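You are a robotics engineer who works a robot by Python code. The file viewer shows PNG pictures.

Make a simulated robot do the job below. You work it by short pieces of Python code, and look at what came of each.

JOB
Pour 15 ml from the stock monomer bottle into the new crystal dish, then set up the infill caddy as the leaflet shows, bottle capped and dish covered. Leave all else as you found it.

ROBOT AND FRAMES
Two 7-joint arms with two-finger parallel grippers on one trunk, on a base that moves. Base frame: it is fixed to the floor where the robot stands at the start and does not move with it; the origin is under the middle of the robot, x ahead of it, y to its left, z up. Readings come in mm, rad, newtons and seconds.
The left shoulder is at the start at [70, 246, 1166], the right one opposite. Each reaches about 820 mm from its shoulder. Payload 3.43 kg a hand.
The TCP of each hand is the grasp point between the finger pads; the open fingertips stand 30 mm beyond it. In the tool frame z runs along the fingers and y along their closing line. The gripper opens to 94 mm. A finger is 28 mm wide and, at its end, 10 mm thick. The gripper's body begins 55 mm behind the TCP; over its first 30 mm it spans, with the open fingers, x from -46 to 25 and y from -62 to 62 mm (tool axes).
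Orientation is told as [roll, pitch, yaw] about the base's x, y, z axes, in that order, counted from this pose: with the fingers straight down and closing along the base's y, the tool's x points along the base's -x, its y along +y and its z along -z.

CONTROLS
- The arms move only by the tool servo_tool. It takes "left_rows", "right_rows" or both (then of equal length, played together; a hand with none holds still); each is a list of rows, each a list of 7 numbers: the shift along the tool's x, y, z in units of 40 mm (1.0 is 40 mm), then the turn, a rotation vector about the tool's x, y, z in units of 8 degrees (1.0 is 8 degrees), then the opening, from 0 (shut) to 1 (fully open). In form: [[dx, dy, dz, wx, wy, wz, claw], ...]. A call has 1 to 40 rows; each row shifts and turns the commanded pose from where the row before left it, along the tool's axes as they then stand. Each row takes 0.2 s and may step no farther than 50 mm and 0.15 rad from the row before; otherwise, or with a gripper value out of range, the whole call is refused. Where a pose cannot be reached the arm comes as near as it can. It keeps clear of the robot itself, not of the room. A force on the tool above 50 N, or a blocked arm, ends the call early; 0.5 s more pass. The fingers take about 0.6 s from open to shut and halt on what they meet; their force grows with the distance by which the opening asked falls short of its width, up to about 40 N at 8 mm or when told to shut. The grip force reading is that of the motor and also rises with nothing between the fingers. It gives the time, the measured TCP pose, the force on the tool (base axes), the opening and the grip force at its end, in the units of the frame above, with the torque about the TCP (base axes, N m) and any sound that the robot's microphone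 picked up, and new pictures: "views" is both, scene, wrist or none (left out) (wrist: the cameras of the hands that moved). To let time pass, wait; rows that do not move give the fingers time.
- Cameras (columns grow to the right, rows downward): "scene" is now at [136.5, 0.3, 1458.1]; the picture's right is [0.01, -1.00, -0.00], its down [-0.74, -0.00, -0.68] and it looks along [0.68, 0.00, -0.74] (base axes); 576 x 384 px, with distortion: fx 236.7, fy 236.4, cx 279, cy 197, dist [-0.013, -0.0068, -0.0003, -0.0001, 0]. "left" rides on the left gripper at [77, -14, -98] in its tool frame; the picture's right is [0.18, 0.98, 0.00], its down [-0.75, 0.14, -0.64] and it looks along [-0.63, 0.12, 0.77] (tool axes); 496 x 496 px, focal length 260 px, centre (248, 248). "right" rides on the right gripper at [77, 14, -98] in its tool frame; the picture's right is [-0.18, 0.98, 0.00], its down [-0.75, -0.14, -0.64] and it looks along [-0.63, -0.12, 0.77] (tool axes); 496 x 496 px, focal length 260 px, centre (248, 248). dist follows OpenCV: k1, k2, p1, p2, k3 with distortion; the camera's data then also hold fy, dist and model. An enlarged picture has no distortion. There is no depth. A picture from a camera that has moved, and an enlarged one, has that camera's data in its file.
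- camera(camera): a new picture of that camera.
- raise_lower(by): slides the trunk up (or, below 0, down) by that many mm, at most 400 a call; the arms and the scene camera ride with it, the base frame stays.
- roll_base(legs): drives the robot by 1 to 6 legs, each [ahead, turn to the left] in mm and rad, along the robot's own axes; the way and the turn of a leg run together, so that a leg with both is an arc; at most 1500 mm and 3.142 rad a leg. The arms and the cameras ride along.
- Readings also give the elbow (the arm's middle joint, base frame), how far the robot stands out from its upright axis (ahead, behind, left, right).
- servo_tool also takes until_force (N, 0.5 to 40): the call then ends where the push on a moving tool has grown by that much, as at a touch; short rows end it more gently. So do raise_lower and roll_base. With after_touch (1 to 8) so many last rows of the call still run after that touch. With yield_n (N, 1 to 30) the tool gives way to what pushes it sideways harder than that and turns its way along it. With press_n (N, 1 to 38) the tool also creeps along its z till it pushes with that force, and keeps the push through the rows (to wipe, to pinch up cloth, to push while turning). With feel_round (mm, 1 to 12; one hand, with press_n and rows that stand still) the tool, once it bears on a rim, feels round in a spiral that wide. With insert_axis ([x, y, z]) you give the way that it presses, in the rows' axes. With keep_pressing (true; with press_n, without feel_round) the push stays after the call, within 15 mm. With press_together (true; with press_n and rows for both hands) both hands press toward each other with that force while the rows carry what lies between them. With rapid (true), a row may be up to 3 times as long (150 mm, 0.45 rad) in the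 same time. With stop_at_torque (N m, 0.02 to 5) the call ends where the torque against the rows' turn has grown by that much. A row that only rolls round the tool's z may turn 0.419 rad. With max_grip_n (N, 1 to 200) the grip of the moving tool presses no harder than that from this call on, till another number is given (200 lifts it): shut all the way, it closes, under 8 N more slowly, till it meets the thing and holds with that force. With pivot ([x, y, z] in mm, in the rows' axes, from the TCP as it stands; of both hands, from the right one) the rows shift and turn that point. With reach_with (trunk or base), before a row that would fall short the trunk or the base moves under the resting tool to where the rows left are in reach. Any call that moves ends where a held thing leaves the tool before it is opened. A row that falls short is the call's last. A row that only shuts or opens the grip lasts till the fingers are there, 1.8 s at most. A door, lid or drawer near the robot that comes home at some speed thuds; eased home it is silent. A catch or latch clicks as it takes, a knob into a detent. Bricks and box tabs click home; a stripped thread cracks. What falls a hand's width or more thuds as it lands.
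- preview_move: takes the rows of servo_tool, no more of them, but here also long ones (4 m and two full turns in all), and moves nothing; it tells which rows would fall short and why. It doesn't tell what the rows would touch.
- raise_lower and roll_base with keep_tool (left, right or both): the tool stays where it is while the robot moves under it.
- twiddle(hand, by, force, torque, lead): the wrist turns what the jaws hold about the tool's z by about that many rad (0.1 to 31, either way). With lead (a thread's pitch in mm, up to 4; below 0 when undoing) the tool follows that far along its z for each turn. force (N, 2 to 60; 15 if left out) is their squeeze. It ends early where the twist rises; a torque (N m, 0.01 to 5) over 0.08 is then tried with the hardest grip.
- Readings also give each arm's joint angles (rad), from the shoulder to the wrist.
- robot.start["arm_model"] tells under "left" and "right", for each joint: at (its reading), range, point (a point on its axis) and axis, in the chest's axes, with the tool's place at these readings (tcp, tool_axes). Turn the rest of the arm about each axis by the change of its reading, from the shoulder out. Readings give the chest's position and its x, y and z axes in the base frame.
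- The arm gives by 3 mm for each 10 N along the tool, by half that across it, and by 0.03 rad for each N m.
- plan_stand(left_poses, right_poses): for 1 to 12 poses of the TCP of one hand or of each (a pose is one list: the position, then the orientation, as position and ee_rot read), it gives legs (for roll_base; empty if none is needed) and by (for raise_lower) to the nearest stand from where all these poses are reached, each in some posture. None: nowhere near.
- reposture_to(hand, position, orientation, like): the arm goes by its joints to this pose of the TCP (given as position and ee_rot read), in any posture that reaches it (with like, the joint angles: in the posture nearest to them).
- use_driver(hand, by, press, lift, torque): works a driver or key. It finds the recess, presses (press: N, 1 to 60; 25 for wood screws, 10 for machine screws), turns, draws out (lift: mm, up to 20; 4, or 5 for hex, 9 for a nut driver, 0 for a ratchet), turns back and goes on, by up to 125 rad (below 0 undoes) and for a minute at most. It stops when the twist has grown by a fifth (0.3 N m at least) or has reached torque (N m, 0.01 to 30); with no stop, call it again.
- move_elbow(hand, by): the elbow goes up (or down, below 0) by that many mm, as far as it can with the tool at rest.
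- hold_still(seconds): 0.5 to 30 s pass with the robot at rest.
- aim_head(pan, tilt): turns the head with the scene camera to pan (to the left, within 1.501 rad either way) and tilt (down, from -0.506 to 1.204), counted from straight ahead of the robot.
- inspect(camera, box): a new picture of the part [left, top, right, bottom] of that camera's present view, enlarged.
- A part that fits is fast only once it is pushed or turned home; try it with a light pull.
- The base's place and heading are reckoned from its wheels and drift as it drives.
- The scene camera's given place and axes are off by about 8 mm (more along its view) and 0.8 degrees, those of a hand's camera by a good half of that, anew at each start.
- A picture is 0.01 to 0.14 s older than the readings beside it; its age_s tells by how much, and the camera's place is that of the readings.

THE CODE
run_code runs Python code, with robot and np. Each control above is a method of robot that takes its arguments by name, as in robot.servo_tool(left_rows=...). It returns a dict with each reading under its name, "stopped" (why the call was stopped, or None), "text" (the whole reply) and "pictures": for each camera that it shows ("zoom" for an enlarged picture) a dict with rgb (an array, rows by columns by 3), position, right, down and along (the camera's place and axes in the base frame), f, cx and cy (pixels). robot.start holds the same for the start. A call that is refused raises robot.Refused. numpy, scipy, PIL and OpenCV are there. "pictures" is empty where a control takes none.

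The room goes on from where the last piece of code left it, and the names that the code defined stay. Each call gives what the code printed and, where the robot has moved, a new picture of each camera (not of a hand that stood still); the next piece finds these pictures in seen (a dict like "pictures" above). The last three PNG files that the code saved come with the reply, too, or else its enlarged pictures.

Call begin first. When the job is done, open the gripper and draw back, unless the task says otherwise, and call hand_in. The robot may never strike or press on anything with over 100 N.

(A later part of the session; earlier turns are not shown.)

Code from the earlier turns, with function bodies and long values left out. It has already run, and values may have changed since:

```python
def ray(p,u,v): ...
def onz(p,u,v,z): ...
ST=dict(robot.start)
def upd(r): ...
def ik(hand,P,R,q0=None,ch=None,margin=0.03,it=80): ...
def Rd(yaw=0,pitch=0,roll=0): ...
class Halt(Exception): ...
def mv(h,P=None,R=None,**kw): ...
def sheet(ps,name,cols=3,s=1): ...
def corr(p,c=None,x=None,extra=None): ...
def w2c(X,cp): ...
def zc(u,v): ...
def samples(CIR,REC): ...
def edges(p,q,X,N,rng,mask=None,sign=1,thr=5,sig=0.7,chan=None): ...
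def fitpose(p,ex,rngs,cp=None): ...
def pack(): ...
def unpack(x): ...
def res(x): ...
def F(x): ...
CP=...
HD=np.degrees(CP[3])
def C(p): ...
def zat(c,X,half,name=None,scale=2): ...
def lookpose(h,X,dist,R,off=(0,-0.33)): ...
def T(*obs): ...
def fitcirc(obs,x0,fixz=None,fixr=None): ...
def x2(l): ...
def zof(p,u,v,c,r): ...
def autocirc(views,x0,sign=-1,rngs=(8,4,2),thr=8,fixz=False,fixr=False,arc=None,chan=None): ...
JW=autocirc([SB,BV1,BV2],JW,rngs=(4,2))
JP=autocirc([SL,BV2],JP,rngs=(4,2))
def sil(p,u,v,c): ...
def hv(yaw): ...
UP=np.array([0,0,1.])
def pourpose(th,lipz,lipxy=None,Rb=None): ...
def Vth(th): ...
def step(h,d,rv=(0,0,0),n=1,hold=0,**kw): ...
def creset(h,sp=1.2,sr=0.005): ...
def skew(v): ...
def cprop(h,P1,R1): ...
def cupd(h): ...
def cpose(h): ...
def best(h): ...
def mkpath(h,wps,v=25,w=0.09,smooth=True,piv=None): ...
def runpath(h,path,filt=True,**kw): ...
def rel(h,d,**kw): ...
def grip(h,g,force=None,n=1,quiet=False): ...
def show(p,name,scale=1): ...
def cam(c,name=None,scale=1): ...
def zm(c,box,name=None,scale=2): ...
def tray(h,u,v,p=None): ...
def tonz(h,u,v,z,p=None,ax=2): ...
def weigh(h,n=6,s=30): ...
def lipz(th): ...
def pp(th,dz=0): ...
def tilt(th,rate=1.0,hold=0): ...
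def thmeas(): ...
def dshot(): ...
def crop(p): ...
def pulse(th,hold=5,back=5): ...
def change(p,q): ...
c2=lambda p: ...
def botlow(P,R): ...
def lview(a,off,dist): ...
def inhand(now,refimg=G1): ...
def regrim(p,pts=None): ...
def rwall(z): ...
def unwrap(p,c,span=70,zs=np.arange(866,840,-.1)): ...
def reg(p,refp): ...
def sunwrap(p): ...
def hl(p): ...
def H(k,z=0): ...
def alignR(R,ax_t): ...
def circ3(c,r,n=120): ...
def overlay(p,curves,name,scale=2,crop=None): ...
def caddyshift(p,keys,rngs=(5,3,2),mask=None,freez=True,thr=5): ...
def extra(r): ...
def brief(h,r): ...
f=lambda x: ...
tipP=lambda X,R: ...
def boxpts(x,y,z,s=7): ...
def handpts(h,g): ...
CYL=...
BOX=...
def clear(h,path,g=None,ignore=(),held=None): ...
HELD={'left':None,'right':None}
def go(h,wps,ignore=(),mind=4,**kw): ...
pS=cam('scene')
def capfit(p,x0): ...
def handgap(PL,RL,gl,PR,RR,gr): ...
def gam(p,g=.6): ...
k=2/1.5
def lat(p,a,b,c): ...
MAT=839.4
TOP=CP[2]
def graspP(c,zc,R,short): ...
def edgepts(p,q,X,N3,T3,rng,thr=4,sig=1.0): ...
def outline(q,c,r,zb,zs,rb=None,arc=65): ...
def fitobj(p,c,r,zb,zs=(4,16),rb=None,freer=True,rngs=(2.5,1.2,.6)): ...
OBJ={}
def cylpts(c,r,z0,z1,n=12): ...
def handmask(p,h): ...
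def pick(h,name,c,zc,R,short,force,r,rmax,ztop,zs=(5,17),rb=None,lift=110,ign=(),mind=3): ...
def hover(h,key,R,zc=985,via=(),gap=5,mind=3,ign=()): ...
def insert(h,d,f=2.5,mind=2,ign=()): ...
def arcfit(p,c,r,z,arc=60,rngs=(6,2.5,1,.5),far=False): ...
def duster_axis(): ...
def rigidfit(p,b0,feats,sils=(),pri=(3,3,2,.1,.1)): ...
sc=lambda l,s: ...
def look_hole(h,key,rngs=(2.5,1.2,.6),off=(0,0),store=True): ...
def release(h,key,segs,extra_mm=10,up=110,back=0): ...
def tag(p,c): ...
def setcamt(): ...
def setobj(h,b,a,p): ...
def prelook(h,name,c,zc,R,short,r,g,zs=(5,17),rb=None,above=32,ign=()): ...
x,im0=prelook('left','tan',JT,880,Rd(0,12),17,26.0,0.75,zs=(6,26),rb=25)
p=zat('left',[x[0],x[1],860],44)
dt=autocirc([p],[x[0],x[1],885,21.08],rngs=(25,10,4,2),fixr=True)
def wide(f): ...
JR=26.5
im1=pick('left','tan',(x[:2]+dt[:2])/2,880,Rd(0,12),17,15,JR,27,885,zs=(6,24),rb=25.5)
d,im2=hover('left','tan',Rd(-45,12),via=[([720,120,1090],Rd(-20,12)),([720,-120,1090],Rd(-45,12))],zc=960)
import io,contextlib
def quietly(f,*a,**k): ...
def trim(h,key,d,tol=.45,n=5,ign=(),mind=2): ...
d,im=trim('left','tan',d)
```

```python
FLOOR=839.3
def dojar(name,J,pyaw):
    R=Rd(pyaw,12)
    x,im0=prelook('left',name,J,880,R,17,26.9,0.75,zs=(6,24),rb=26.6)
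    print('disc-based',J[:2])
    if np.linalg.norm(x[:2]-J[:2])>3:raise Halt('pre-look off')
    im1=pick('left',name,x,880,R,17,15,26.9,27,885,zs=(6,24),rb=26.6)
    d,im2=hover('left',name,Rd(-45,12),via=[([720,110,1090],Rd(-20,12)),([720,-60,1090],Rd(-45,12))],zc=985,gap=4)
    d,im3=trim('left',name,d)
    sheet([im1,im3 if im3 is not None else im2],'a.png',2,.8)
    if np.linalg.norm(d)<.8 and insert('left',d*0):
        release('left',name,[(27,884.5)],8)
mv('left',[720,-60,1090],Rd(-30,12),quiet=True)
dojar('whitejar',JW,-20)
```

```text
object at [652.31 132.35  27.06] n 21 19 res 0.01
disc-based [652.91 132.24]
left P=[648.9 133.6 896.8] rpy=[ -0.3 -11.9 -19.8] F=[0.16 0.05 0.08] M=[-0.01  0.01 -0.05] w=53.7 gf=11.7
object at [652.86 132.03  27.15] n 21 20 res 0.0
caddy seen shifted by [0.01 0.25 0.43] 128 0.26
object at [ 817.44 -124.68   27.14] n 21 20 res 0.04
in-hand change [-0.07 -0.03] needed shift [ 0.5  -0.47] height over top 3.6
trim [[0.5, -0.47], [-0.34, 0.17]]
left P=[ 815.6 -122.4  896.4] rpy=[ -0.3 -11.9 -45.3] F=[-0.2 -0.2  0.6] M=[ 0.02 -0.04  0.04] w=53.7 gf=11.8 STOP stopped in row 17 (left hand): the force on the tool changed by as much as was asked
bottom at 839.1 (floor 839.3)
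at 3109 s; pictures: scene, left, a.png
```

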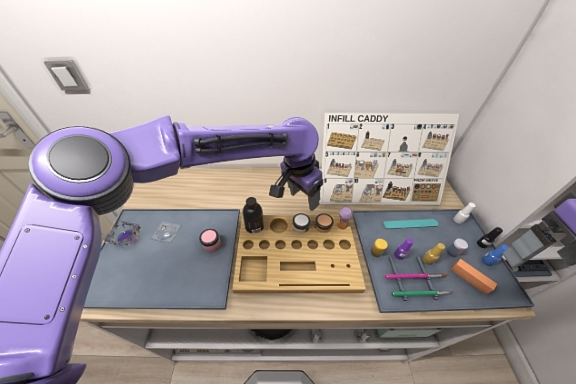

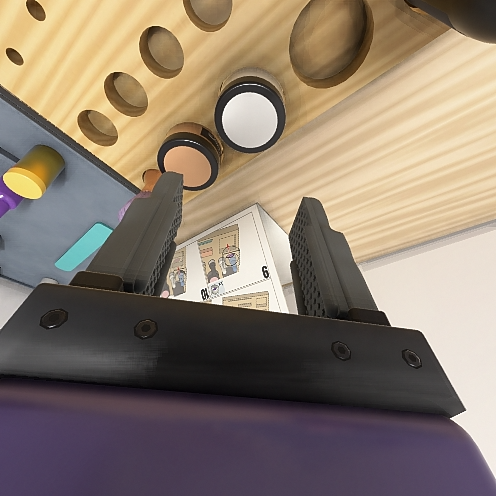

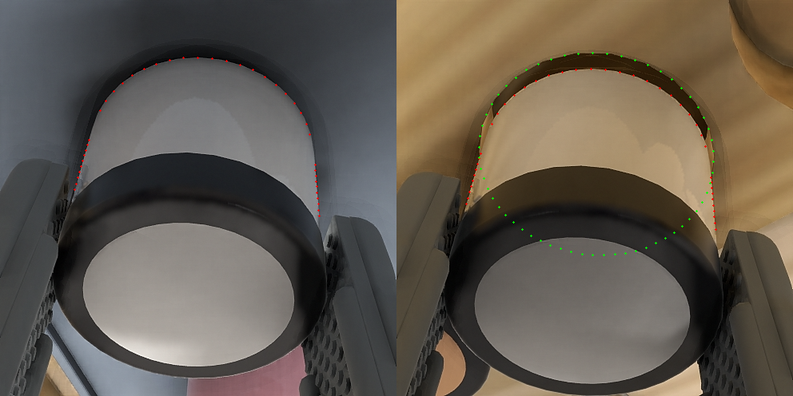

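```python
def bestyaw(h,c,zc,short,g,pitches,yaws,ignore=(),top=4):
    out=[]
    for pt in pitches:
        for yw in yaws:
            R=Rd(yw,pt);P=graspP(c,zc,R,short);cl=clear(h,[(P+UP*z,R) for z in(0,15,30,50,75,100)],g,tuple(ignore)+('caddy','mats','counter'));k0=next(iter(cl))
            q,e1,e2,el=ik(h,P,R,margin=.08)
            if e1<1:out.append((cl[k0][0],yw,pt,k0,cl[k0][1]))
    out.sort(reverse=True);print(out[:top]);return out
o=bestyaw('left',H('pink'),880,17,62/94,[12],range(-60,70,10),top=13)
```

```text
[(14.9, 60, 12, 'whitejar', 'finger'), (7.5, 50, 12, 'whitejar', 'finger'), (1.4, 40, 12, 'whitejar', 'finger'), (0.5, -60, 12, 'bottle', 'body'), (-0.8, 30, 12, 'whitejar', 'finger'), (-2.1, 0, 12, 'bottle', 'body'), (-2.3, 10, 12, 'bottle', 'body'), (-2.5, 20, 12, 'bottle', 'finger'), (-2.9, -50, 12, 'bottle', 'body'), (-4.3, -10, 12, 'bottle', 'body'), (-6.6, -40, 12, 'bottle', 'body'), (-8.6, -20, 12, 'bottle', 'body'), (-14.8, -30, 12, 'bottle', 'body')]
at 3109 s; pictures: none, as the robot has not moved
```

```python
bestyaw('left',H('pink'),880,17,62/94,[12],range(60,100,5),top=8)
name='pink';R=Rd(0,12)
mv('left',[720,-60,1090],Rd(-30,12),quiet=True)
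x,im0=prelook('left',name,JP,880,R,17,27.0,0.75,zs=(6,24),rb=26.7)
assert np.linalg.norm(x[:2]-JP[:2])<3
im1=pick('left',name,x,880,R,17,15,27.0,27,885,zs=(6,24),rb=26.7)
d,im2=hover('left',name,Rd(65,12),via=[([720,120,1090],Rd(10,12)),([720,-60,1090],Rd(65,12))],zc=985,gap=4)
d,im3=trim('left',name,d)
sheet([im1,im3 if im3 is not None else im2],'a.png',2,.8)
if np.linalg.norm(d)<.8 and insert('left',d*0):
    release('left',name,[(27,884.5)],8,up=150)
```

```text
[(25.1, 95, 12, 'bottle', 'body'), (24.8, 90, 12, 'bottle', 'body'), (24.2, 85, 12, 'bottle', 'body'), (23.2, 80, 12, 'bottle', 'body'), (22.0, 75, 12, 'bottle', 'body'), (20.8, 70, 12, 'whitejar', 'finger'), (18.1, 65, 12, 'whitejar', 'finger'), (14.9, 60, 12, 'whitejar', 'finger')]
object at [742.58 138.87  26.85] n 21 20 res 0.01
left P=[739.1 139.2 896.8] rpy=[ -0.2 -11.9   0.2] F=[ 0.03 -0.12 -0.03] M=[ 0.   -0.01  0.  ] w=54.0 gf=11.6
object at [742.09 139.    27.08] n 21 20 res 0.04
caddy seen shifted by [-0.58 -1.06  0.44] 112 0.27
object at [814.08 -56.14  27.06] n 21 20 res 0.05
in-hand change [-0.03 -0.1 ] needed shift [-1.32 -0.76] height over top 3.8
trim [[-1.32, -0.76], [-1.08, -0.56], [1.05, 0.28], [0.96, 0.36], [0.21, 0.38]]
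left P=[813.1 -59.4 895.1] rpy=[ -0.1 -12.   64.9] F=[-0.6  0.1  0.5] M=[ 0.02 -0.01  0.03] w=54.0 gf=11.5 STOP stopped in row 17 (left hand): the force on the tool changed by as much as was asked
bottom at 838.1 (floor 839.3)
at 3146 s; pictures: scene, left, a.png
```

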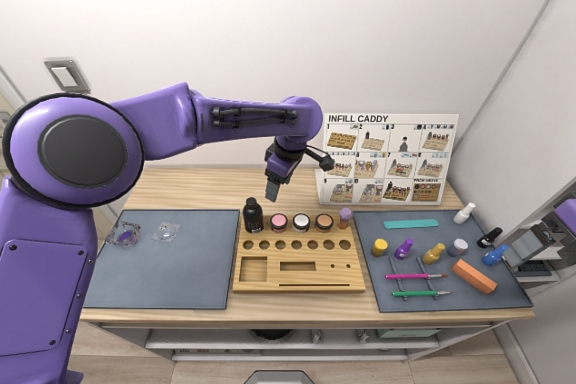

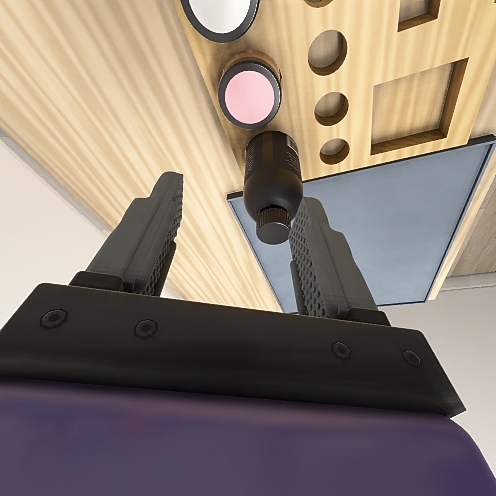

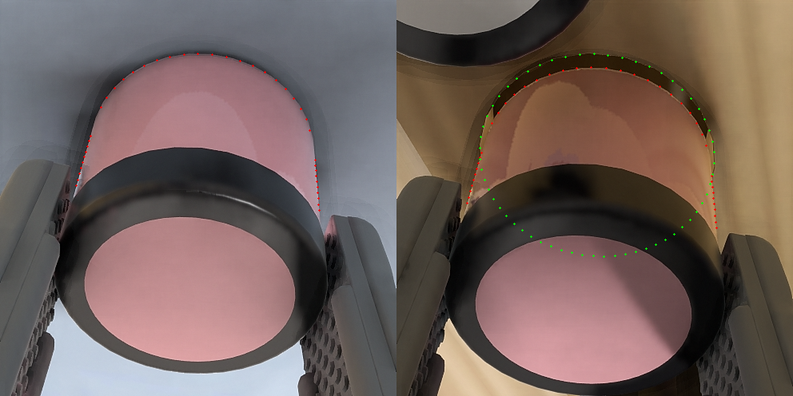

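```python
go('left',[([720,100,1100],Rd(20,10)),([620,330,1100],Rd(HD,0))],quiet=True)
SR1=zm('scene',[360,190,540,310],'a.png',2)
RV=[]
for P,a in [([740,-430,1090],(HD,-12)),([740,-570,1090],(HD,-12))]:
    mv('right',P,Rd(*a),quiet=True,g=1);RV.append(zm('right',[88,0,408,320]))
sheet(RV,'b.png',2,1.5)
```

```text
at 3157 s; pictures: scene, right, left, a.png, b.png
```

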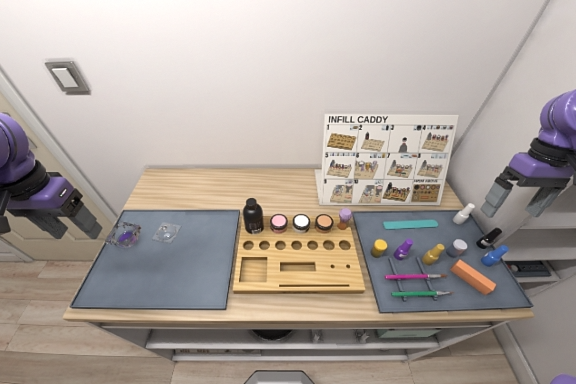

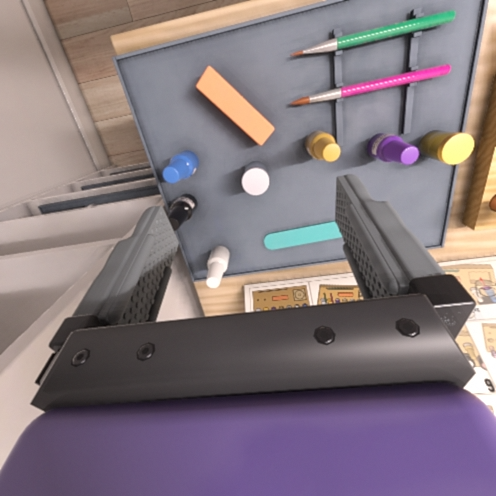

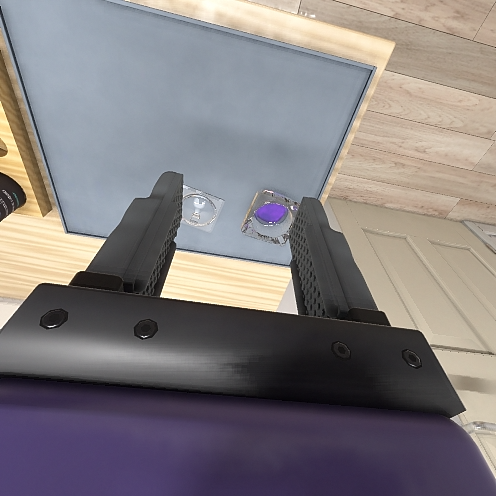

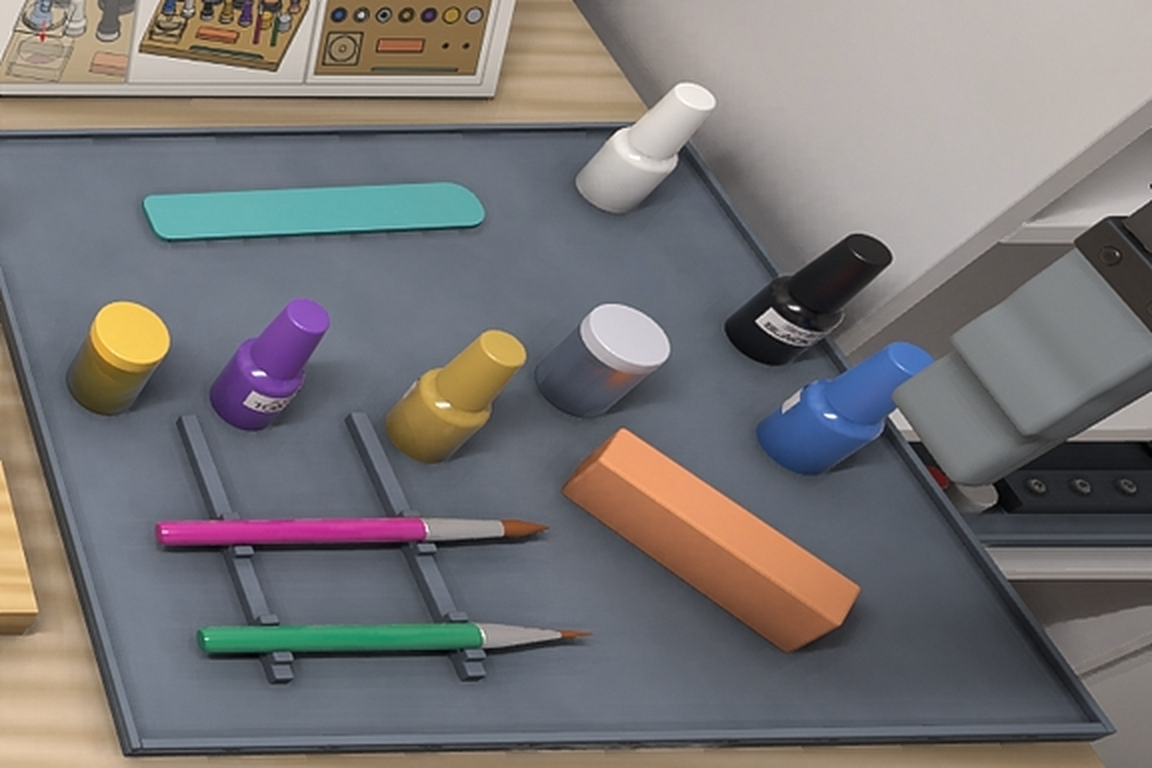

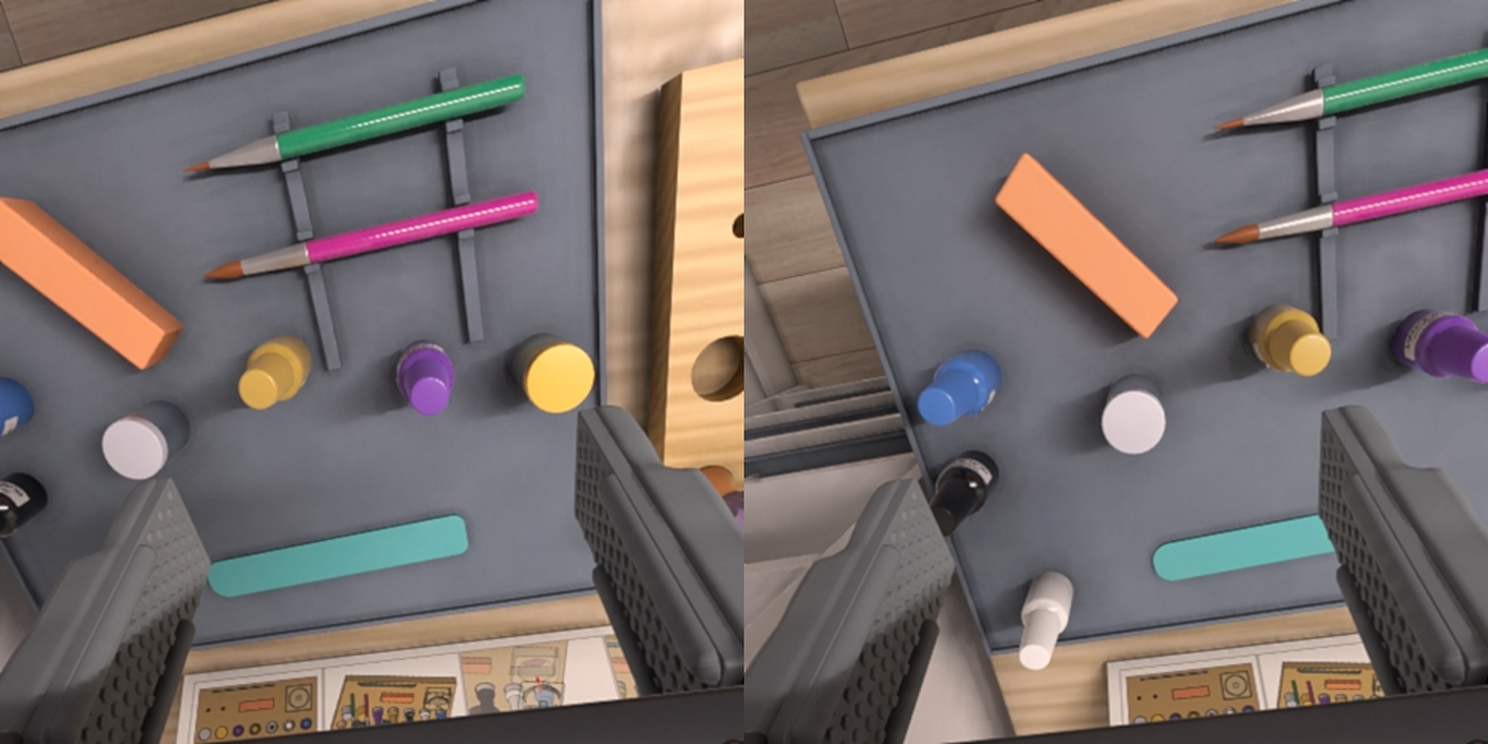

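```python
A0,A1=RV
def T3(name,s=None,a=None,b=None):
    obs=[]
    if s:obs.append((SR1,*s))
    if a:obs.append((A0,a[0]*k,a[1]*k))
    if b:obs.append((A1,(b[0]-744)*k,b[1]*k))
    print(name,end=' ');return T(*obs)
IT={}
IT['goldcyl']=T3('goldcyl',(130,332),(559,377));IT['purple']=T3('purple',(307,317),(429,395));IT['gold']=T3('gold',(503,348),(258,389),(1310,354))
IT['silvercyl']=T3('silvercyl',(626,336),(135,446),(1133,422));IT['white']=T3('white',(694,97),None,(1035,655));IT['blue']=T3('blue',(908,360),None,(938,406))
IT['black']=onz(corr(SR1),868/2,250/2,IT['blue'][2]);print('black',IT['black'])
BL=[T3('block',(624,429),(143,369),(1146,337)),T3('block',(579,465),(172,332),(1177,299)),T3('block',(860,590),None,(996,201)),T3('block',(822,626),None,(1025,153))]
PK=[T3('pink tip',(550,528),(205,278),(1214,242)),T3('pink ferrule',(424,529),(306,253),(1333,214)),T3('pink end',(156,535),(537,202))]
GN=[T3('green tip',(592,634),(184,172),(1214,129)),T3('green ferrule',(482,634),(278,148),(1323,101)),T3('green end',(198,639),(523,86))]
FI=[T3('file',(151,218),(467,533)),T3('file',(482,205),(208,578),(1153,563))]
# shelf front edge: line through two scene points, both on a vertical edge
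q=corr(pS);p_=cam('scene');q=corr(p_)
o1,d1=ray(corr(SR1),885/2,296/2);o2,d2=ray(corr(A1),(880-744)*k/2,458*k/2)
print('az rays',o1,d1/np.linalg.norm(d1[:2]),o2,d2/np.linalg.norm(d2[:2]))
for z in(700,760,830):print(z,w2c(onz(corr(SR1),885/2,296/2,z),CP),w2c(onz(corr(A1),(880-744)*k/2,458*k/2,z),CP))
print('counter end',w2c(onz(corr(SR1),600/2,40/2,832),CP),{n:w2c(v,CP).round() for n,v in IT.items()})
```

```text
goldcyl [ 747.42 -346.18  886.83] [1.01 1.01]
purple [ 742.61 -411.78  915.41] [0.28 0.28]
gold [ 731.21 -490.1   916.49] [0.55 0.05 0.56]
silvercyl [ 760.43 -571.43  885.23] [1.06 1.28 0.73]
white [ 882.56 -640.86  915.89] [0.53 0.53]
blue [ 736.84 -661.18  915.29] [0.87 0.87]
black [ 794.87 -675.71  915.29]
block [ 722.36 -561.55  870.01] [0.35 0.69 0.65]
block [ 707.81 -543.81  859.25] [2.04 0.67 1.38]
block [ 654.76 -626.66  869.11] [0.05 0.05]
block [ 639.13 -609.03  864.09] [2.12 2.12]
pink tip [ 683.5  -523.76  849.64] [0.58 0.9  0.37]
pink ferrule [ 678.01 -467.01  853.19] [0.34 0.81 0.57]
pink end [ 669.58 -351.34  848.75] [0.13 0.13]
green tip [ 637.05 -522.19  849.81] [0.18 0.43 0.35]
green ferrule [ 633.02 -473.76  853.59] [0.56 0.81 0.36]
green end [ 624.09 -358.09  849.84] [0.51 0.51]
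file [ 846.91 -391.92  843.02] [0.49 0.49]
file [ 866.85 -569.6   840.58] [0.75 0.95 0.35]
az rays [ 385.82  -86.4  1459.36] [ 0.55 -0.83 -0.78] [ 680.68 -559.48 1200.57] [ 0.49 -0.87 -1.81]
700 [ 136.37 -789.76] [  37.25 -683.78]
760 [  98.26 -722.85] [  22.91 -653.87]
830 [  53.81 -644.8 ] [   6.17 -618.98]
counter end [ 229.82 -588.25] {'goldcyl': array([  -2., -226.]), 'purple': array([ -11., -291.]), 'gold': array([ -27., -368.]), 'silvercyl': array([  -4., -451.]), 'white': array([ 114., -529.]), 'blue': array([ -33., -539.]), 'black': array([  24., -558.])}
at 3157 s; pictures: none, as the robot has not moved
```

```python
POL=lambda:[(15.2,876),(10.5,916)]
for n in('purple','gold','white','blue','black'):CYL[n]=[(IT[n][0],IT[n][1],r_,z) for r_,z in POL()]
for n in('goldcyl','silvercyl'):CYL[n]=[(IT[n][0],IT[n][1],17,887)]
BOX['shelf']=(CP[:2],CP[3],(-40,900),(-1300,-590),3000)
bc=(BL[0]+BL[3])/2;BOX['block']=(bc[:2],np.arctan2(BL[0][1]-BL[2][1],BL[0][0]-BL[2][0]),(-49,49),(-14,14),870)
BOX['brushes']=(np.array([650,-440.]),CP[3],(-40,45),(-90,90),856)
for n in('purple','gold','black','white','blue'):
    print(n,end=' ');bestyaw('right',IT[n],896,24,.42,[22],range(-100,40,20),ignore=(n,),top=3)
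for n in('purple','gold','black','white','blue'):
    print(n,end=' ');bestyaw('right',H(n),896,24,.3,[22],range(-20,60,20),top=3)
mv('right',[700,-450,1080],Rd(0,22),quiet=True)
x,im0=prelook('right','purple',IT['purple'],896,Rd(0,22),24,14.7,.45,zs=(4,26),rb=14.2,above=26)
p=zat('right',[x[0],x[1],878],48,'b.png',1.6)
show(im0,'a.png',1)
```

```text
purple [(35.9, -100, 22, 'goldcyl', 'finger'), (32.9, -80, 22, 'goldcyl', 'finger'), (24.7, -60, 22, 'goldcyl', 'finger')]
gold [(32.4, 20, 22, 'brushes', 'finger'), (31.2, -20, 22, 'block', 'finger'), (29.9, -100, 22, 'brushes', 'finger')]
black [(10.5, -100, 22, 'shelf', 'finger'), (9.5, -80, 22, 'blue', 'finger'), (5.5, -60, 22, 'shelf', 'finger')]
white [(21.0, -40, 22, 'shelf', 'body'), (16.5, -60, 22, 'leaflet', 'body'), (8.7, -80, 22, 'leaflet', 'body')]
blue [(19.0, -60, 22, 'black', 'finger'), (18.8, -40, 22, 'shelf', 'finger'), (16.0, -20, 22, 'shelf', 'finger')]
purple [(27.1, 0, 22, 'whitejar', 'finger'), (26.3, 20, 22, 'tan', 'finger'), (25.9, 40, 22, 'tan', 'finger')]
gold [(29.1, -20, 22, 'whitejar', 'finger'), (29.0, 0, 22, 'whitejar', 'finger'), (22.6, 20, 22, 'whitejar', 'finger')]
black [(27.9, 0, 22, 'pink', 'finger'), (26.9, 20, 22, 'pink', 'finger'), (21.8, -20, 22, 'pink', 'finger')]
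white [(27.5, 40, 22, 'pink', 'finger'), (27.5, 20, 22, 'pink', 'finger'), (21.4, 0, 22, 'bottle', 'finger')]
blue [(22.9, 0, 22, 'bottle', 'finger'), (22.0, -20, 22, 'bottle', 'finger'), (16.1, 20, 22, 'bottle', 'finger')]
object at [ 741.1  -412.3    14.67] n 21 20 res 0.06
at 3163 s; pictures: scene, right, b.png, a.png
```

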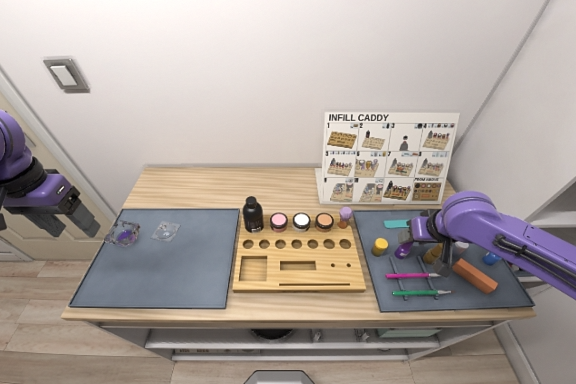

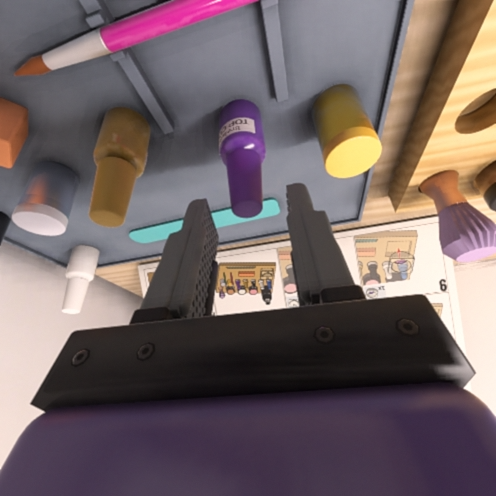

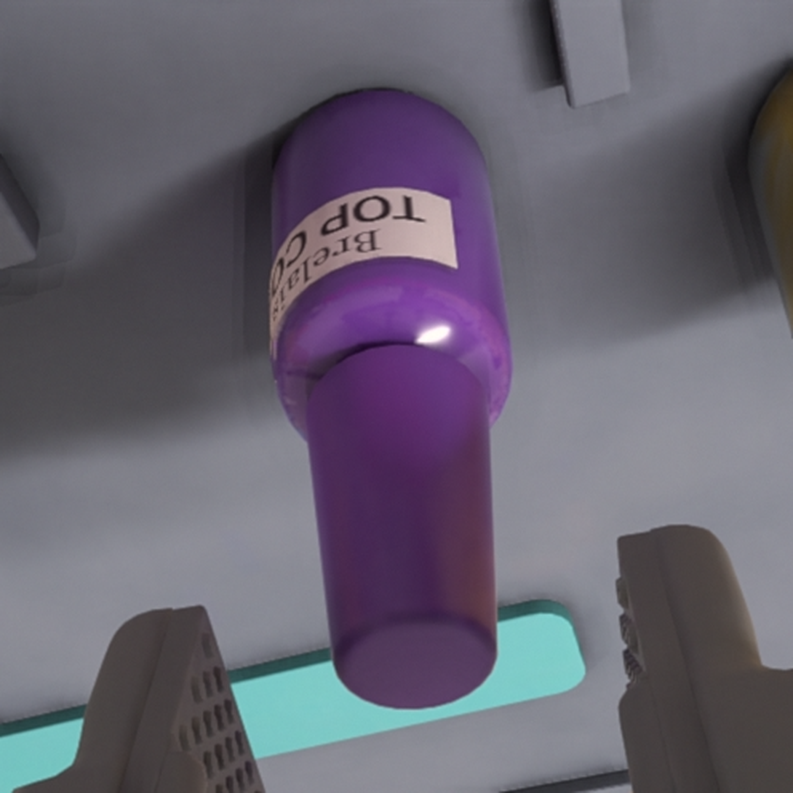

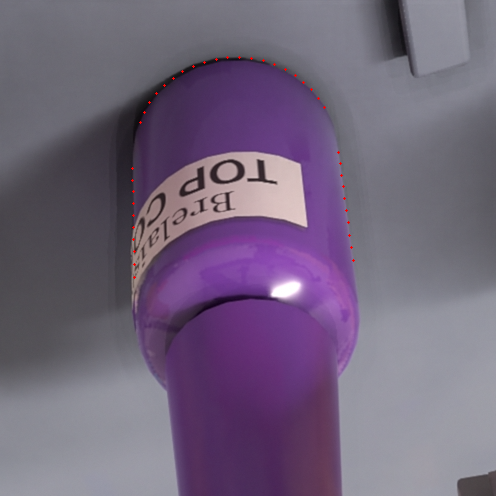

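```python
pA=zat('right',[x[0],x[1],878],48)
rel('right',[0,0,30],quiet=True,ignore=('purple',))
R=Rd(-85,22);mv('right',graspP(x,896,R,24)+UP*50,R,quiet=True,fix=1);mv('right',graspP(x,896,R,24)+UP*26,R,quiet=True,v=10,ignore=('purple',))
pB=zat('right',[x[0],x[1],878],48)
for rb in(14.2,14.6,15.2):
    xa,_=quietly(fitobj,pA,x,14.67,MAT,(4,26),rb);xb,ol=quietly(fitobj,pB,x,14.67,MAT,(4,26),rb);print(rb,xa,xb)
overlay(pB,[ol],'a.png',1.6);
print(fitcirc([(pA,[(u*2/1.6,v*2/1.6) for u,v in[(334,668),(496,655),(412,617),(415,708)]])],[742,-412,915.5,7.6],fixz=915.5))
```

```text
14.2 [ 741.09 -412.31   14.68] [ 743.34 -410.2    14.62]
14.6 [ 741.76 -412.6    14.94] [ 743.33 -410.82   14.72]
15.2 [ 742.23 -412.8    14.8 ] [ 743.34 -411.56   14.77]
circle [ 744.29 -412.8   915.5     8.7 ] rms 0.27
[ 744.29 -412.8   915.5     8.7 ]
at 3171 s; pictures: scene, right, a.png
```

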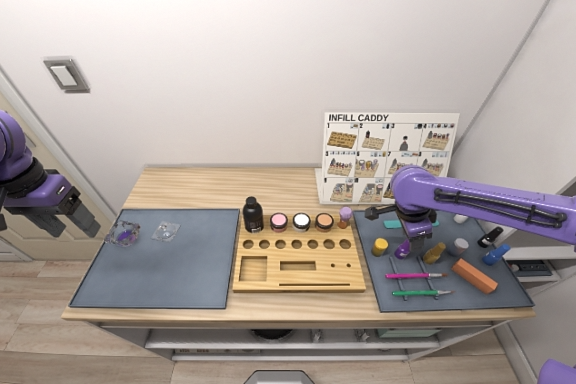

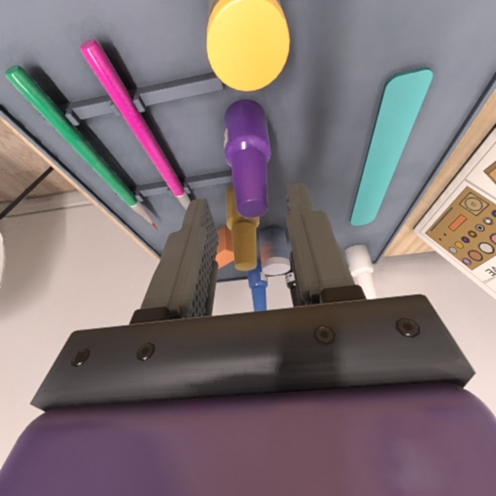

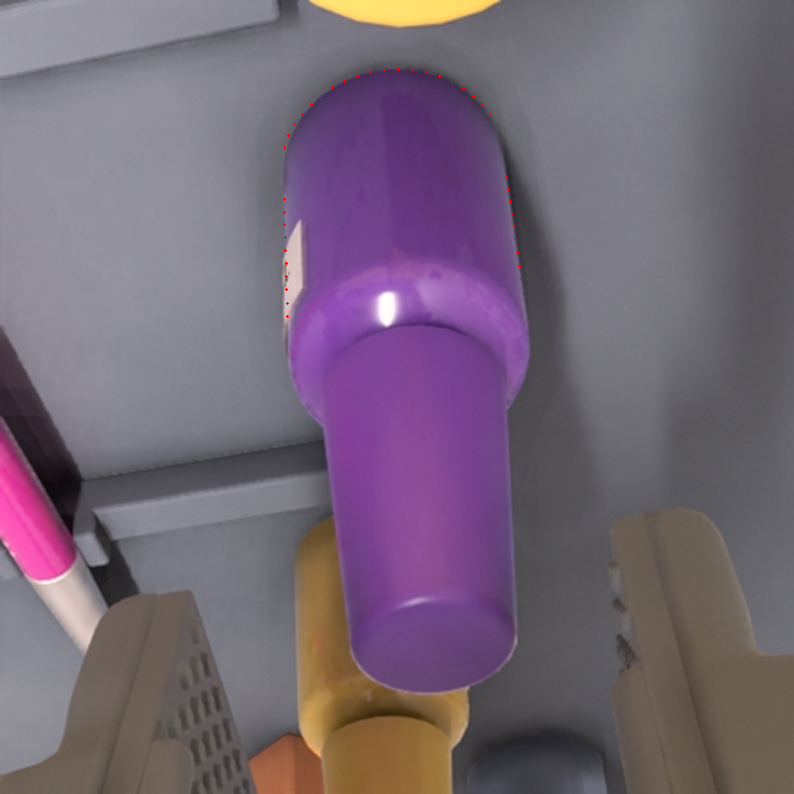

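```python
MAT=838.0;FLOOR=838.5
print(quietly(fitobj,pA,x,14.7,MAT,(5,27),14.6)[0],quietly(fitobj,pB,x,14.7,MAT,(5,27),14.6)[0])
im1=pick('right','purple',[743.4,-412.6],896,R,24,18,14.7,15,916,zs=(5,27),rb=14.6)
d,im2=hover('right','purple',Rd(5,22),via=[([720,-300,1040],Rd(-20,22))],zc=935,gap=5)
sheet([im1,im2],'a.png',2)
```

```text
[ 742.38 -412.64   14.74] [ 743.32 -411.8    14.84]
right P=[ 743.5 -403.1  917.9] rpy=[  0.  -22.  -85.1] F=[ 0.16 -0.01  0.12] M=[-0.02  0.01 -0.01] w=19.9 gf=15.6
object at [ 744.43 -412.77   14.86] n 9 20 res 0.05
right P=[ 742.2 -403.9 1008.9] rpy=[  0.2 -21.9 -84.9] F=[-0.3  1.1  1. ] M=[ 0.01  0.02 -0.03] w=0.1 gf=0.0 STOP stopped in row 9 (right hand): the held thing left the tool; the commanded pose is now the measured one
Traceback (most recent call last):
  File "code76", line 18, in pick
    rel(h,[0,0,12],v=4,quiet=True,ignore=('mats','counter')+tuple(ign),mind=0);rel(h,[0,0,lift-12],v=18,quiet=True,mind=0)
                                                                               ~~~^^^^^^^^^^^^^^^^^^^^^^^^^^^^^^^^^^^^^^^^
  File "code29", line 49, in rel
    def rel(h,d,**kw): return go(h,[(cpose(h)[0]+np.array(d,float),None)],**kw)
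                              ~~^^^^^^^^^^^^^^^^^^^^^^^^^^^^^^^^^^^^^^^^^^^^^^^
  File "code62", line 43, in go
    return _go(h,wps,**kw)
  File "code29", line 47, in go
    if check and not r['ok'] and not any(k in kw for k in('until_force','stop_at_torque')):raise Halt('move fell short')
                                                                                           ^^^^^^^^^^^^^^^^^^^^^^^^^^^^^
Halt: move fell short
at 3178 s; pictures: scene, right, 851_zoom.png
```

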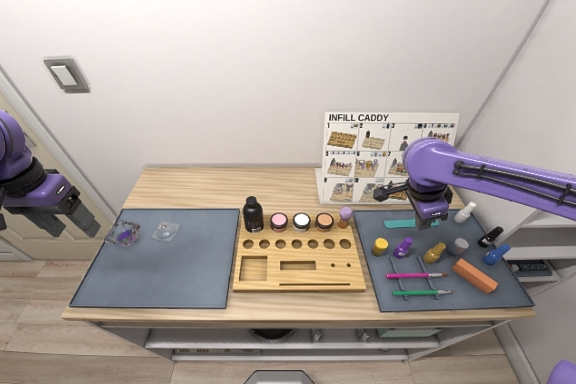

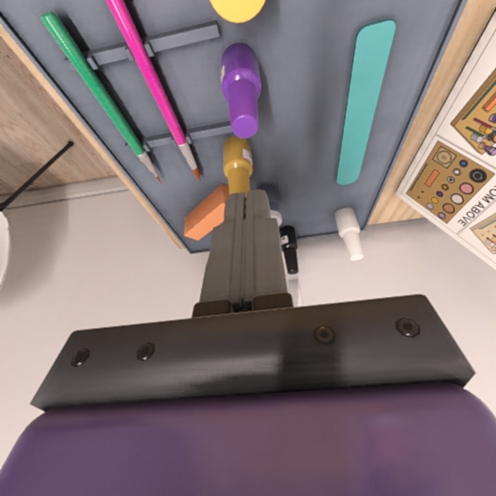

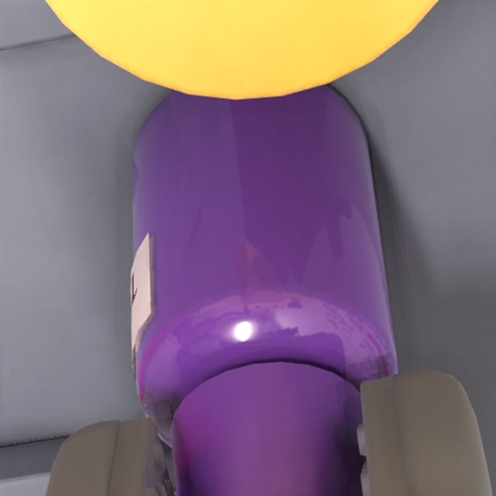

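```python
HELD['right']=None;CYL['purple']=[(743.4,-412.6,r_,z) for r_,z in POL()]
xc=np.array([743.4,-412.7])
print([sil(pB,u*2/1.6,v*2/1.6,xc) for u,v in[(286,300),(522,290),(288,360),(529,350),(296,390),(524,385),(325,420),(508,410),(351,640),(517,640)]])
grip('right',.55,quiet=True)
R=Rd(0,18);mv('right',graspP(xc,896,R,24)+UP*80,R,quiet=True)
mv('right',graspP(xc,896,R,24)+UP*40,R,quiet=True,v=12,fix=1)
p=zat('right',[xc[0],xc[1],878],55);x,ol=fitobj(p,xc,14.7,MAT,(5,27),14.9,rngs=(6,3,1.5,.6));overlay(p,[ol],'a.png',1.4);
```

```text
[array([ 15.15, 861.07]), array([ 14.67, 863.45]), array([ 15.12, 871.67]), array([ 14.45, 873.89]), array([ 14.26, 876.64]), array([ 13.27, 879.32]), array([ 10.92, 881.32]), array([ 11.  , 882.64]), array([  9.2 , 913.85]), array([  8.74, 915.85])]
object at [ 741.29 -410.23   12.33] n 16 17 res 0.18
at 3186 s; pictures: scene, right, a.png
```

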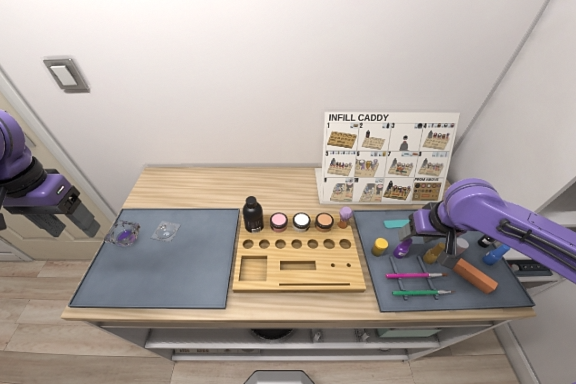

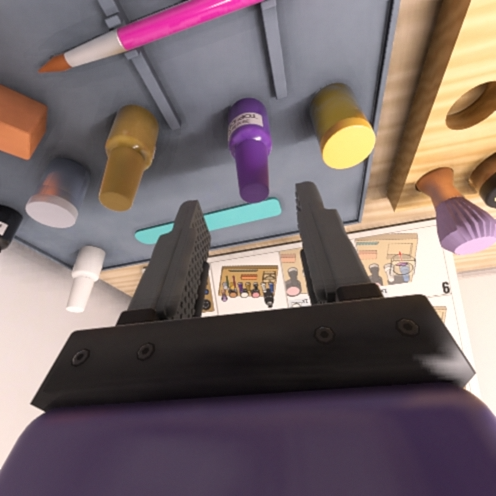

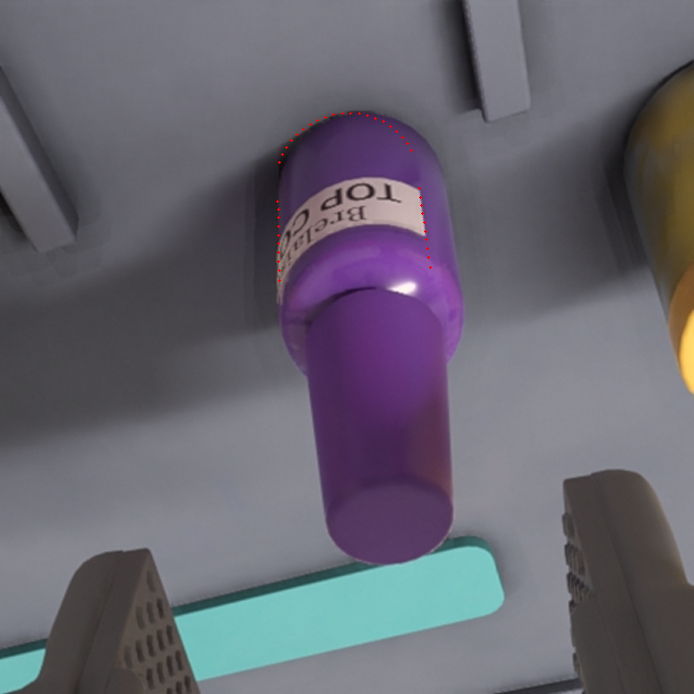

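```python
_fitobj=fitobj
def fitobj(p,c,r,zb,zs=(4,16),rb=None,freer=False,rngs=(2.5,1.2,.6)):return _fitobj(p,c,r,zb,zs,rb,freer,rngs)
x,ol=fitobj(p,[743.5,-407.5],14.75,MAT,(5,27),15.1,rngs=(3,1.5,.6));im0=overlay(p,[ol],None,1)
CYL['purple']=[(x[0],x[1],r_,z) for r_,z in POL()]
def pick(h,name,c,zc,R,short,force,r,rmax,ztop,zs=(5,17),rb=None,lift=110,ign=(),mind=3):
    P=graspP(c,zc,R,short);mv(h,P,R,v=7,fix=1,quiet=True,ignore=(name,)+tuple(ign),mind=mind)
    grip(h,0,force,n=3);w0=ST[h+'_grip_width']
    p=zat(h,[c[0],c[1],MAT+14],max(30,r*1.7));x,ol=fitobj(p,c,r,MAT,zs,rb)
    P,R=p['tcp'];OBJ[h]=dict(name=name,bt=R.T@(np.r_[x[:2],MAT]-P),ax=R.T@UP,r=r,rb=rb,zs=zs,rmax=rmax,h=ztop-MAT,z0=P[2])
    HELD[h]=(cylpts(x,rmax,MAT,ztop)-P)@R;CYL.pop(name,None)
    rel(h,[0,0,5],v=2,quiet=True,ignore=('mats','counter')+tuple(ign),mind=0);upd(robot.hold_still(seconds=2))
    P2,R2=best(h);b=P2+R2@OBJ[h]['bt'];p2=zat(h,b+UP*14,max(30,r*1.7));x2,ol2=quietly(fitobj,p2,b,r,b[2],zs,rb,rngs=(3,1.5,.6))
    print('after 5 mm lift: width',ST[h+'_grip_width'],'in-hand change',x2[:2]-b[:2]);im=np.hstack([overlay(p,[ol],None,1),overlay(p2,[ol2],None,1)])
    if abs(ST[h+'_grip_width']-w0)>1 or np.linalg.norm(x2[:2]-b[:2])>1.5:show(im,'a.png');raise Halt('slipping')
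    if lift>5:rel(h,[0,0,lift-5],v=14,quiet=True,mind=0,ignore=('mats','counter')+tuple(ign))
    return im
im1=pick('right','purple',x,864.5,R,30,18,14.75,15,916,zs=(5,22),rb=15.1,lift=10)
show(np.hstack([im0,im1]),'a.png')
```

```text
object at [ 744.03 -408.29   14.75] n 21 20 res 0.18
right P=[ 734.9 -408.2  892.5] rpy=[  0.  -17.8   0.1] F=[-0.14  0.06  0.22] M=[ 0.01 -0.01 -0.01] w=28.1 gf=15.4
object at [ 743.84 -407.97   14.75] n 21 18 res 0.12
after 5 mm lift: width 28.1 in-hand change [ 0.32 -0.44]
at 3195 s; pictures: scene, right, a.png
```

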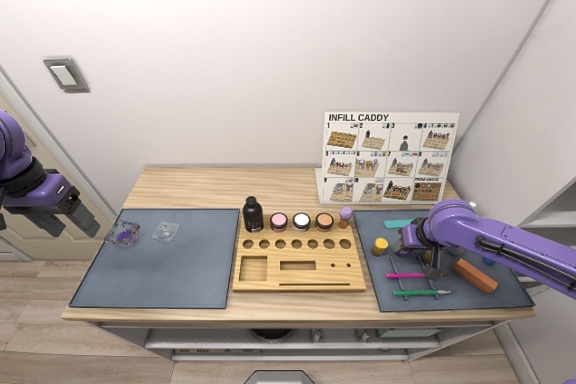

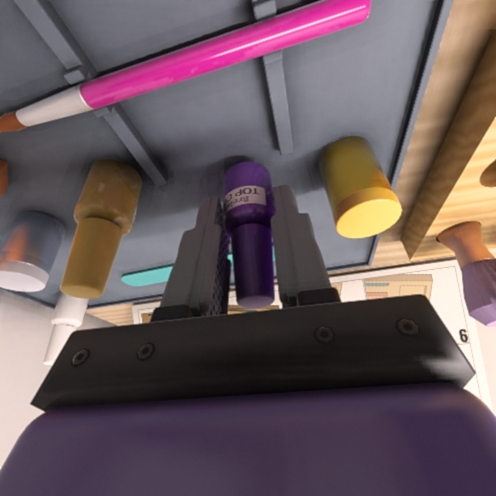

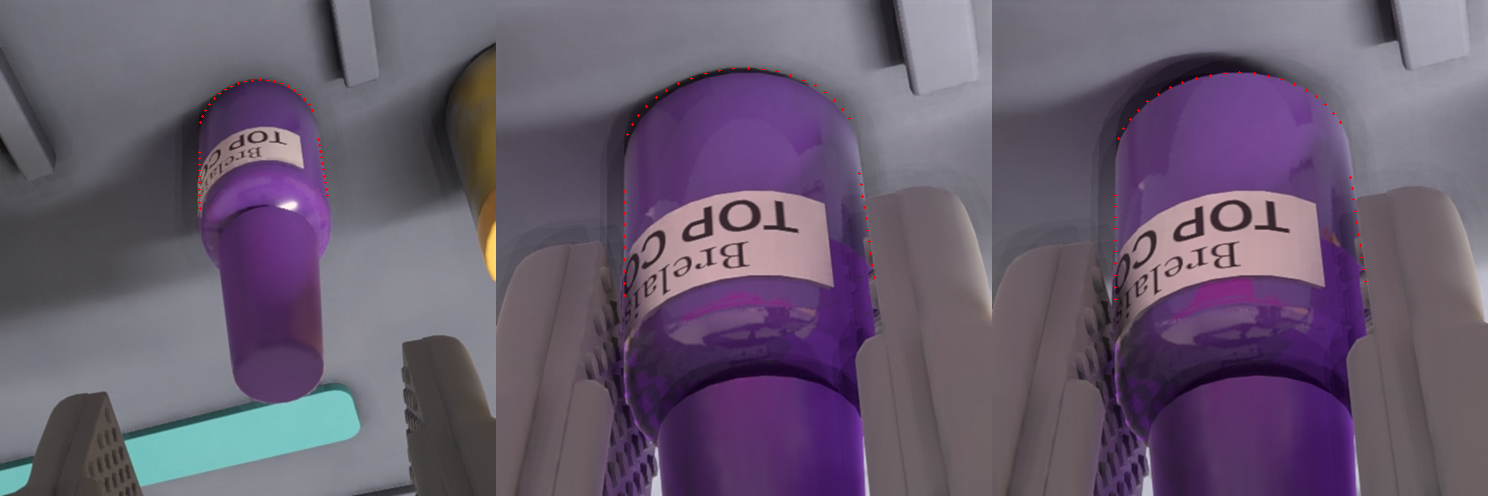

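```python
OBJ['right']['rb']=14.9
rel('right',[0,0,90],v=12,quiet=True,mind=0)
d,im2=hover('right','purple',Rd(5,18),via=[],zc=935,gap=4)
d,im3=trim('right','purple',d)
sheet([im2,im3 if im3 is not None else im2],'a.png',2,.9)
if np.linalg.norm(d)<.7 and insert('right',d*0):
    release('right','purple',POL(),7,up=120)
```

```text
caddy seen shifted by [-0.69  0.17  1.12] 228 0.13
object at [ 748.64 -159.33   14.75] n 21 20 res 0.12
in-hand change [-2.85 -0.02] needed shift [2.71 0.  ] height over top 1.9
trim [[2.71, 0.0], [-2.05, -0.11], [-1.89, -0.36], [1.12, 0.74], [0.25, -0.19]]
right P=[ 742.9 -160.3  895.2] rpy=[ -0.2 -17.8   5. ] F=[ 0.9  0.2 -0.4] M=[-0.03  0.    0.03] w=28.1 gf=16.1 STOP stopped in row 16 (right hand): the force on the tool changed by as much as was asked
bottom at 840.9 (floor 838.5)
at 3217 s; pictures: scene, right, a.png
```

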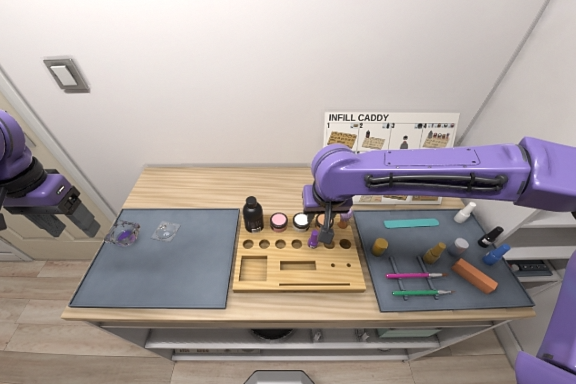

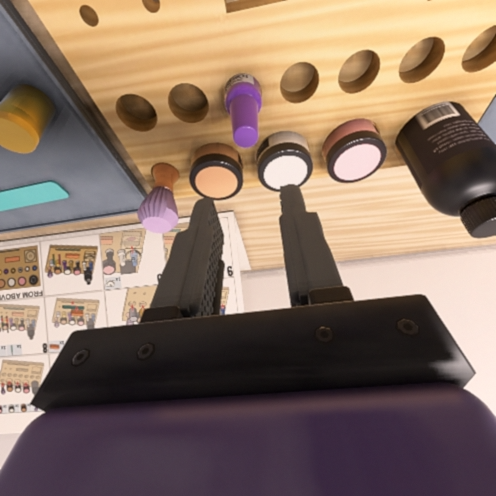

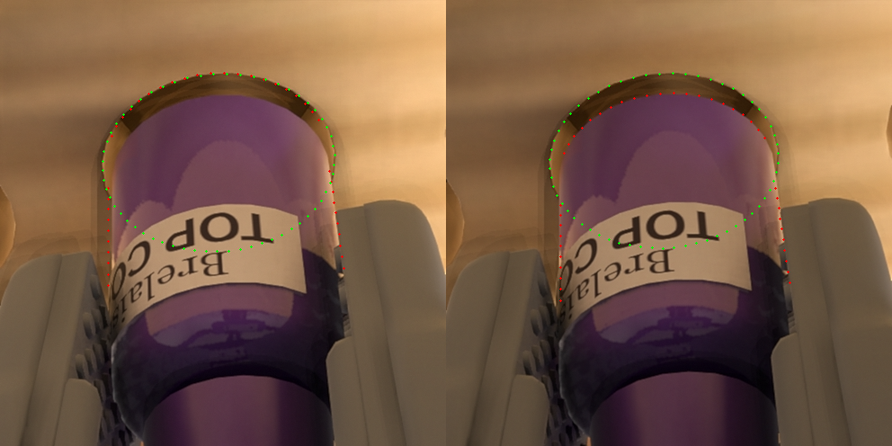

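```python
MAT=838.3;FLOOR=839.2
_pick=pick
def dopolish(name,pyaw,ppitch,hyaw,g=.48,r=14.75,rb=14.9,zc=864.5,ztop=916,segs=None,zs=(5,22),via=(),hmind=3):
    R=Rd(pyaw,ppitch);c=IT[name];P=graspP(c,zc,R,30)
    mv('right',P+UP*140,R,g=g,quiet=True);mv('right',P+UP*(ztop-zc-8),R,v=16,quiet=True,ignore=(name,),fix=1)
    p=zat('right',[c[0],c[1],MAT+22],40);x,ol=fitobj(p,c,r,MAT,(5,27),rb+.2,rngs=(3,1.5,.6));im0=overlay(p,[ol],None,1)
    if np.linalg.norm(x[:2]-c[:2])>3:show(im0,'a.png');raise Halt('pre-look off')
    im1=pick('right',name,x,zc,R,30,18,r,r+.5,ztop,zs=zs,rb=rb,lift=10)
    o=OBJ['right'];P,R_=best('right');b=P+R_@o['bt'];p=zat('right',b+UP*14,30);x2,_=quietly(fitobj,p,b,r,b[2],zs,rb,rngs=(1.5,.8,.5));P,R_=p['tcp'];b2=P+R_@o['bt'];o['bt']=R_.T@(np.r_[x2[:2],b2[2]]-P)
    rel('right',[0,0,95],v=12,quiet=True,mind=0)
    global look_hole
    R2=alignR(Rd(hyaw,ppitch),o['ax']);Ph=H(name)-R2@o['bt']
    go('right',list(via)+[(Ph+UP*(940-TOP),R2)],quiet=True,v=22)
    mv('right',Ph+UP*25,R2,v=16,quiet=True,mind=hmind);mv('right',Ph+UP*6.5,R2,v=6,quiet=True,fix=1,mind=hmind,ignore=('caddy',))
    d,im2=look_hole('right',name,rngs=(1.3,.7))
    d,im3=trim('right',name,d,n=6)
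    sheet([im0,im1[:,496:],im3 if im3 is not None else im2],'a.png',3,.7)
    if np.linalg.norm(d)<.7 and insert('right',d*0):
        release('right',name,segs or POL(),7,up=130)
    else:raise Halt('not seated')
dopolish('gold',0,18,5)
```

```text
object at [ 732.43 -490.31   14.75] n 21 20 res 0.17
right P=[ 723.7 -489.8  893.4] rpy=[  0.1 -18.    0.2] F=[ 0.02 -0.11  0.21] M=[-0.01  0.01  0.01] w=28.0 gf=14.8
object at [ 732.17 -489.94   14.75] n 21 19 res 0.13
after 5 mm lift: width 28.0 in-hand change [0.23 0.29]
caddy seen shifted by [-0.76 -0.16  0.6 ] 238 0.17
object at [ 748.26 -112.15   14.75] n 21 18 res 0.05
in-hand change [0.06 0.07] needed shift [ 0.   -0.57] height over top 6.0
trim [[0.0, -0.57], [-0.28, -0.25]]
right P=[ 740.5 -113.8  893. ] rpy=[ -0.1 -17.9   4.9] F=[0.4 0.5 0.7] M=[ 0.02 -0.05  0.04] w=28.0 gf=15.0 STOP stopped in row 19 (right hand): the force on the tool changed by as much as was asked
bottom at 837.9 (floor 839.2)
at 3254 s; pictures: scene, right, a.png
```

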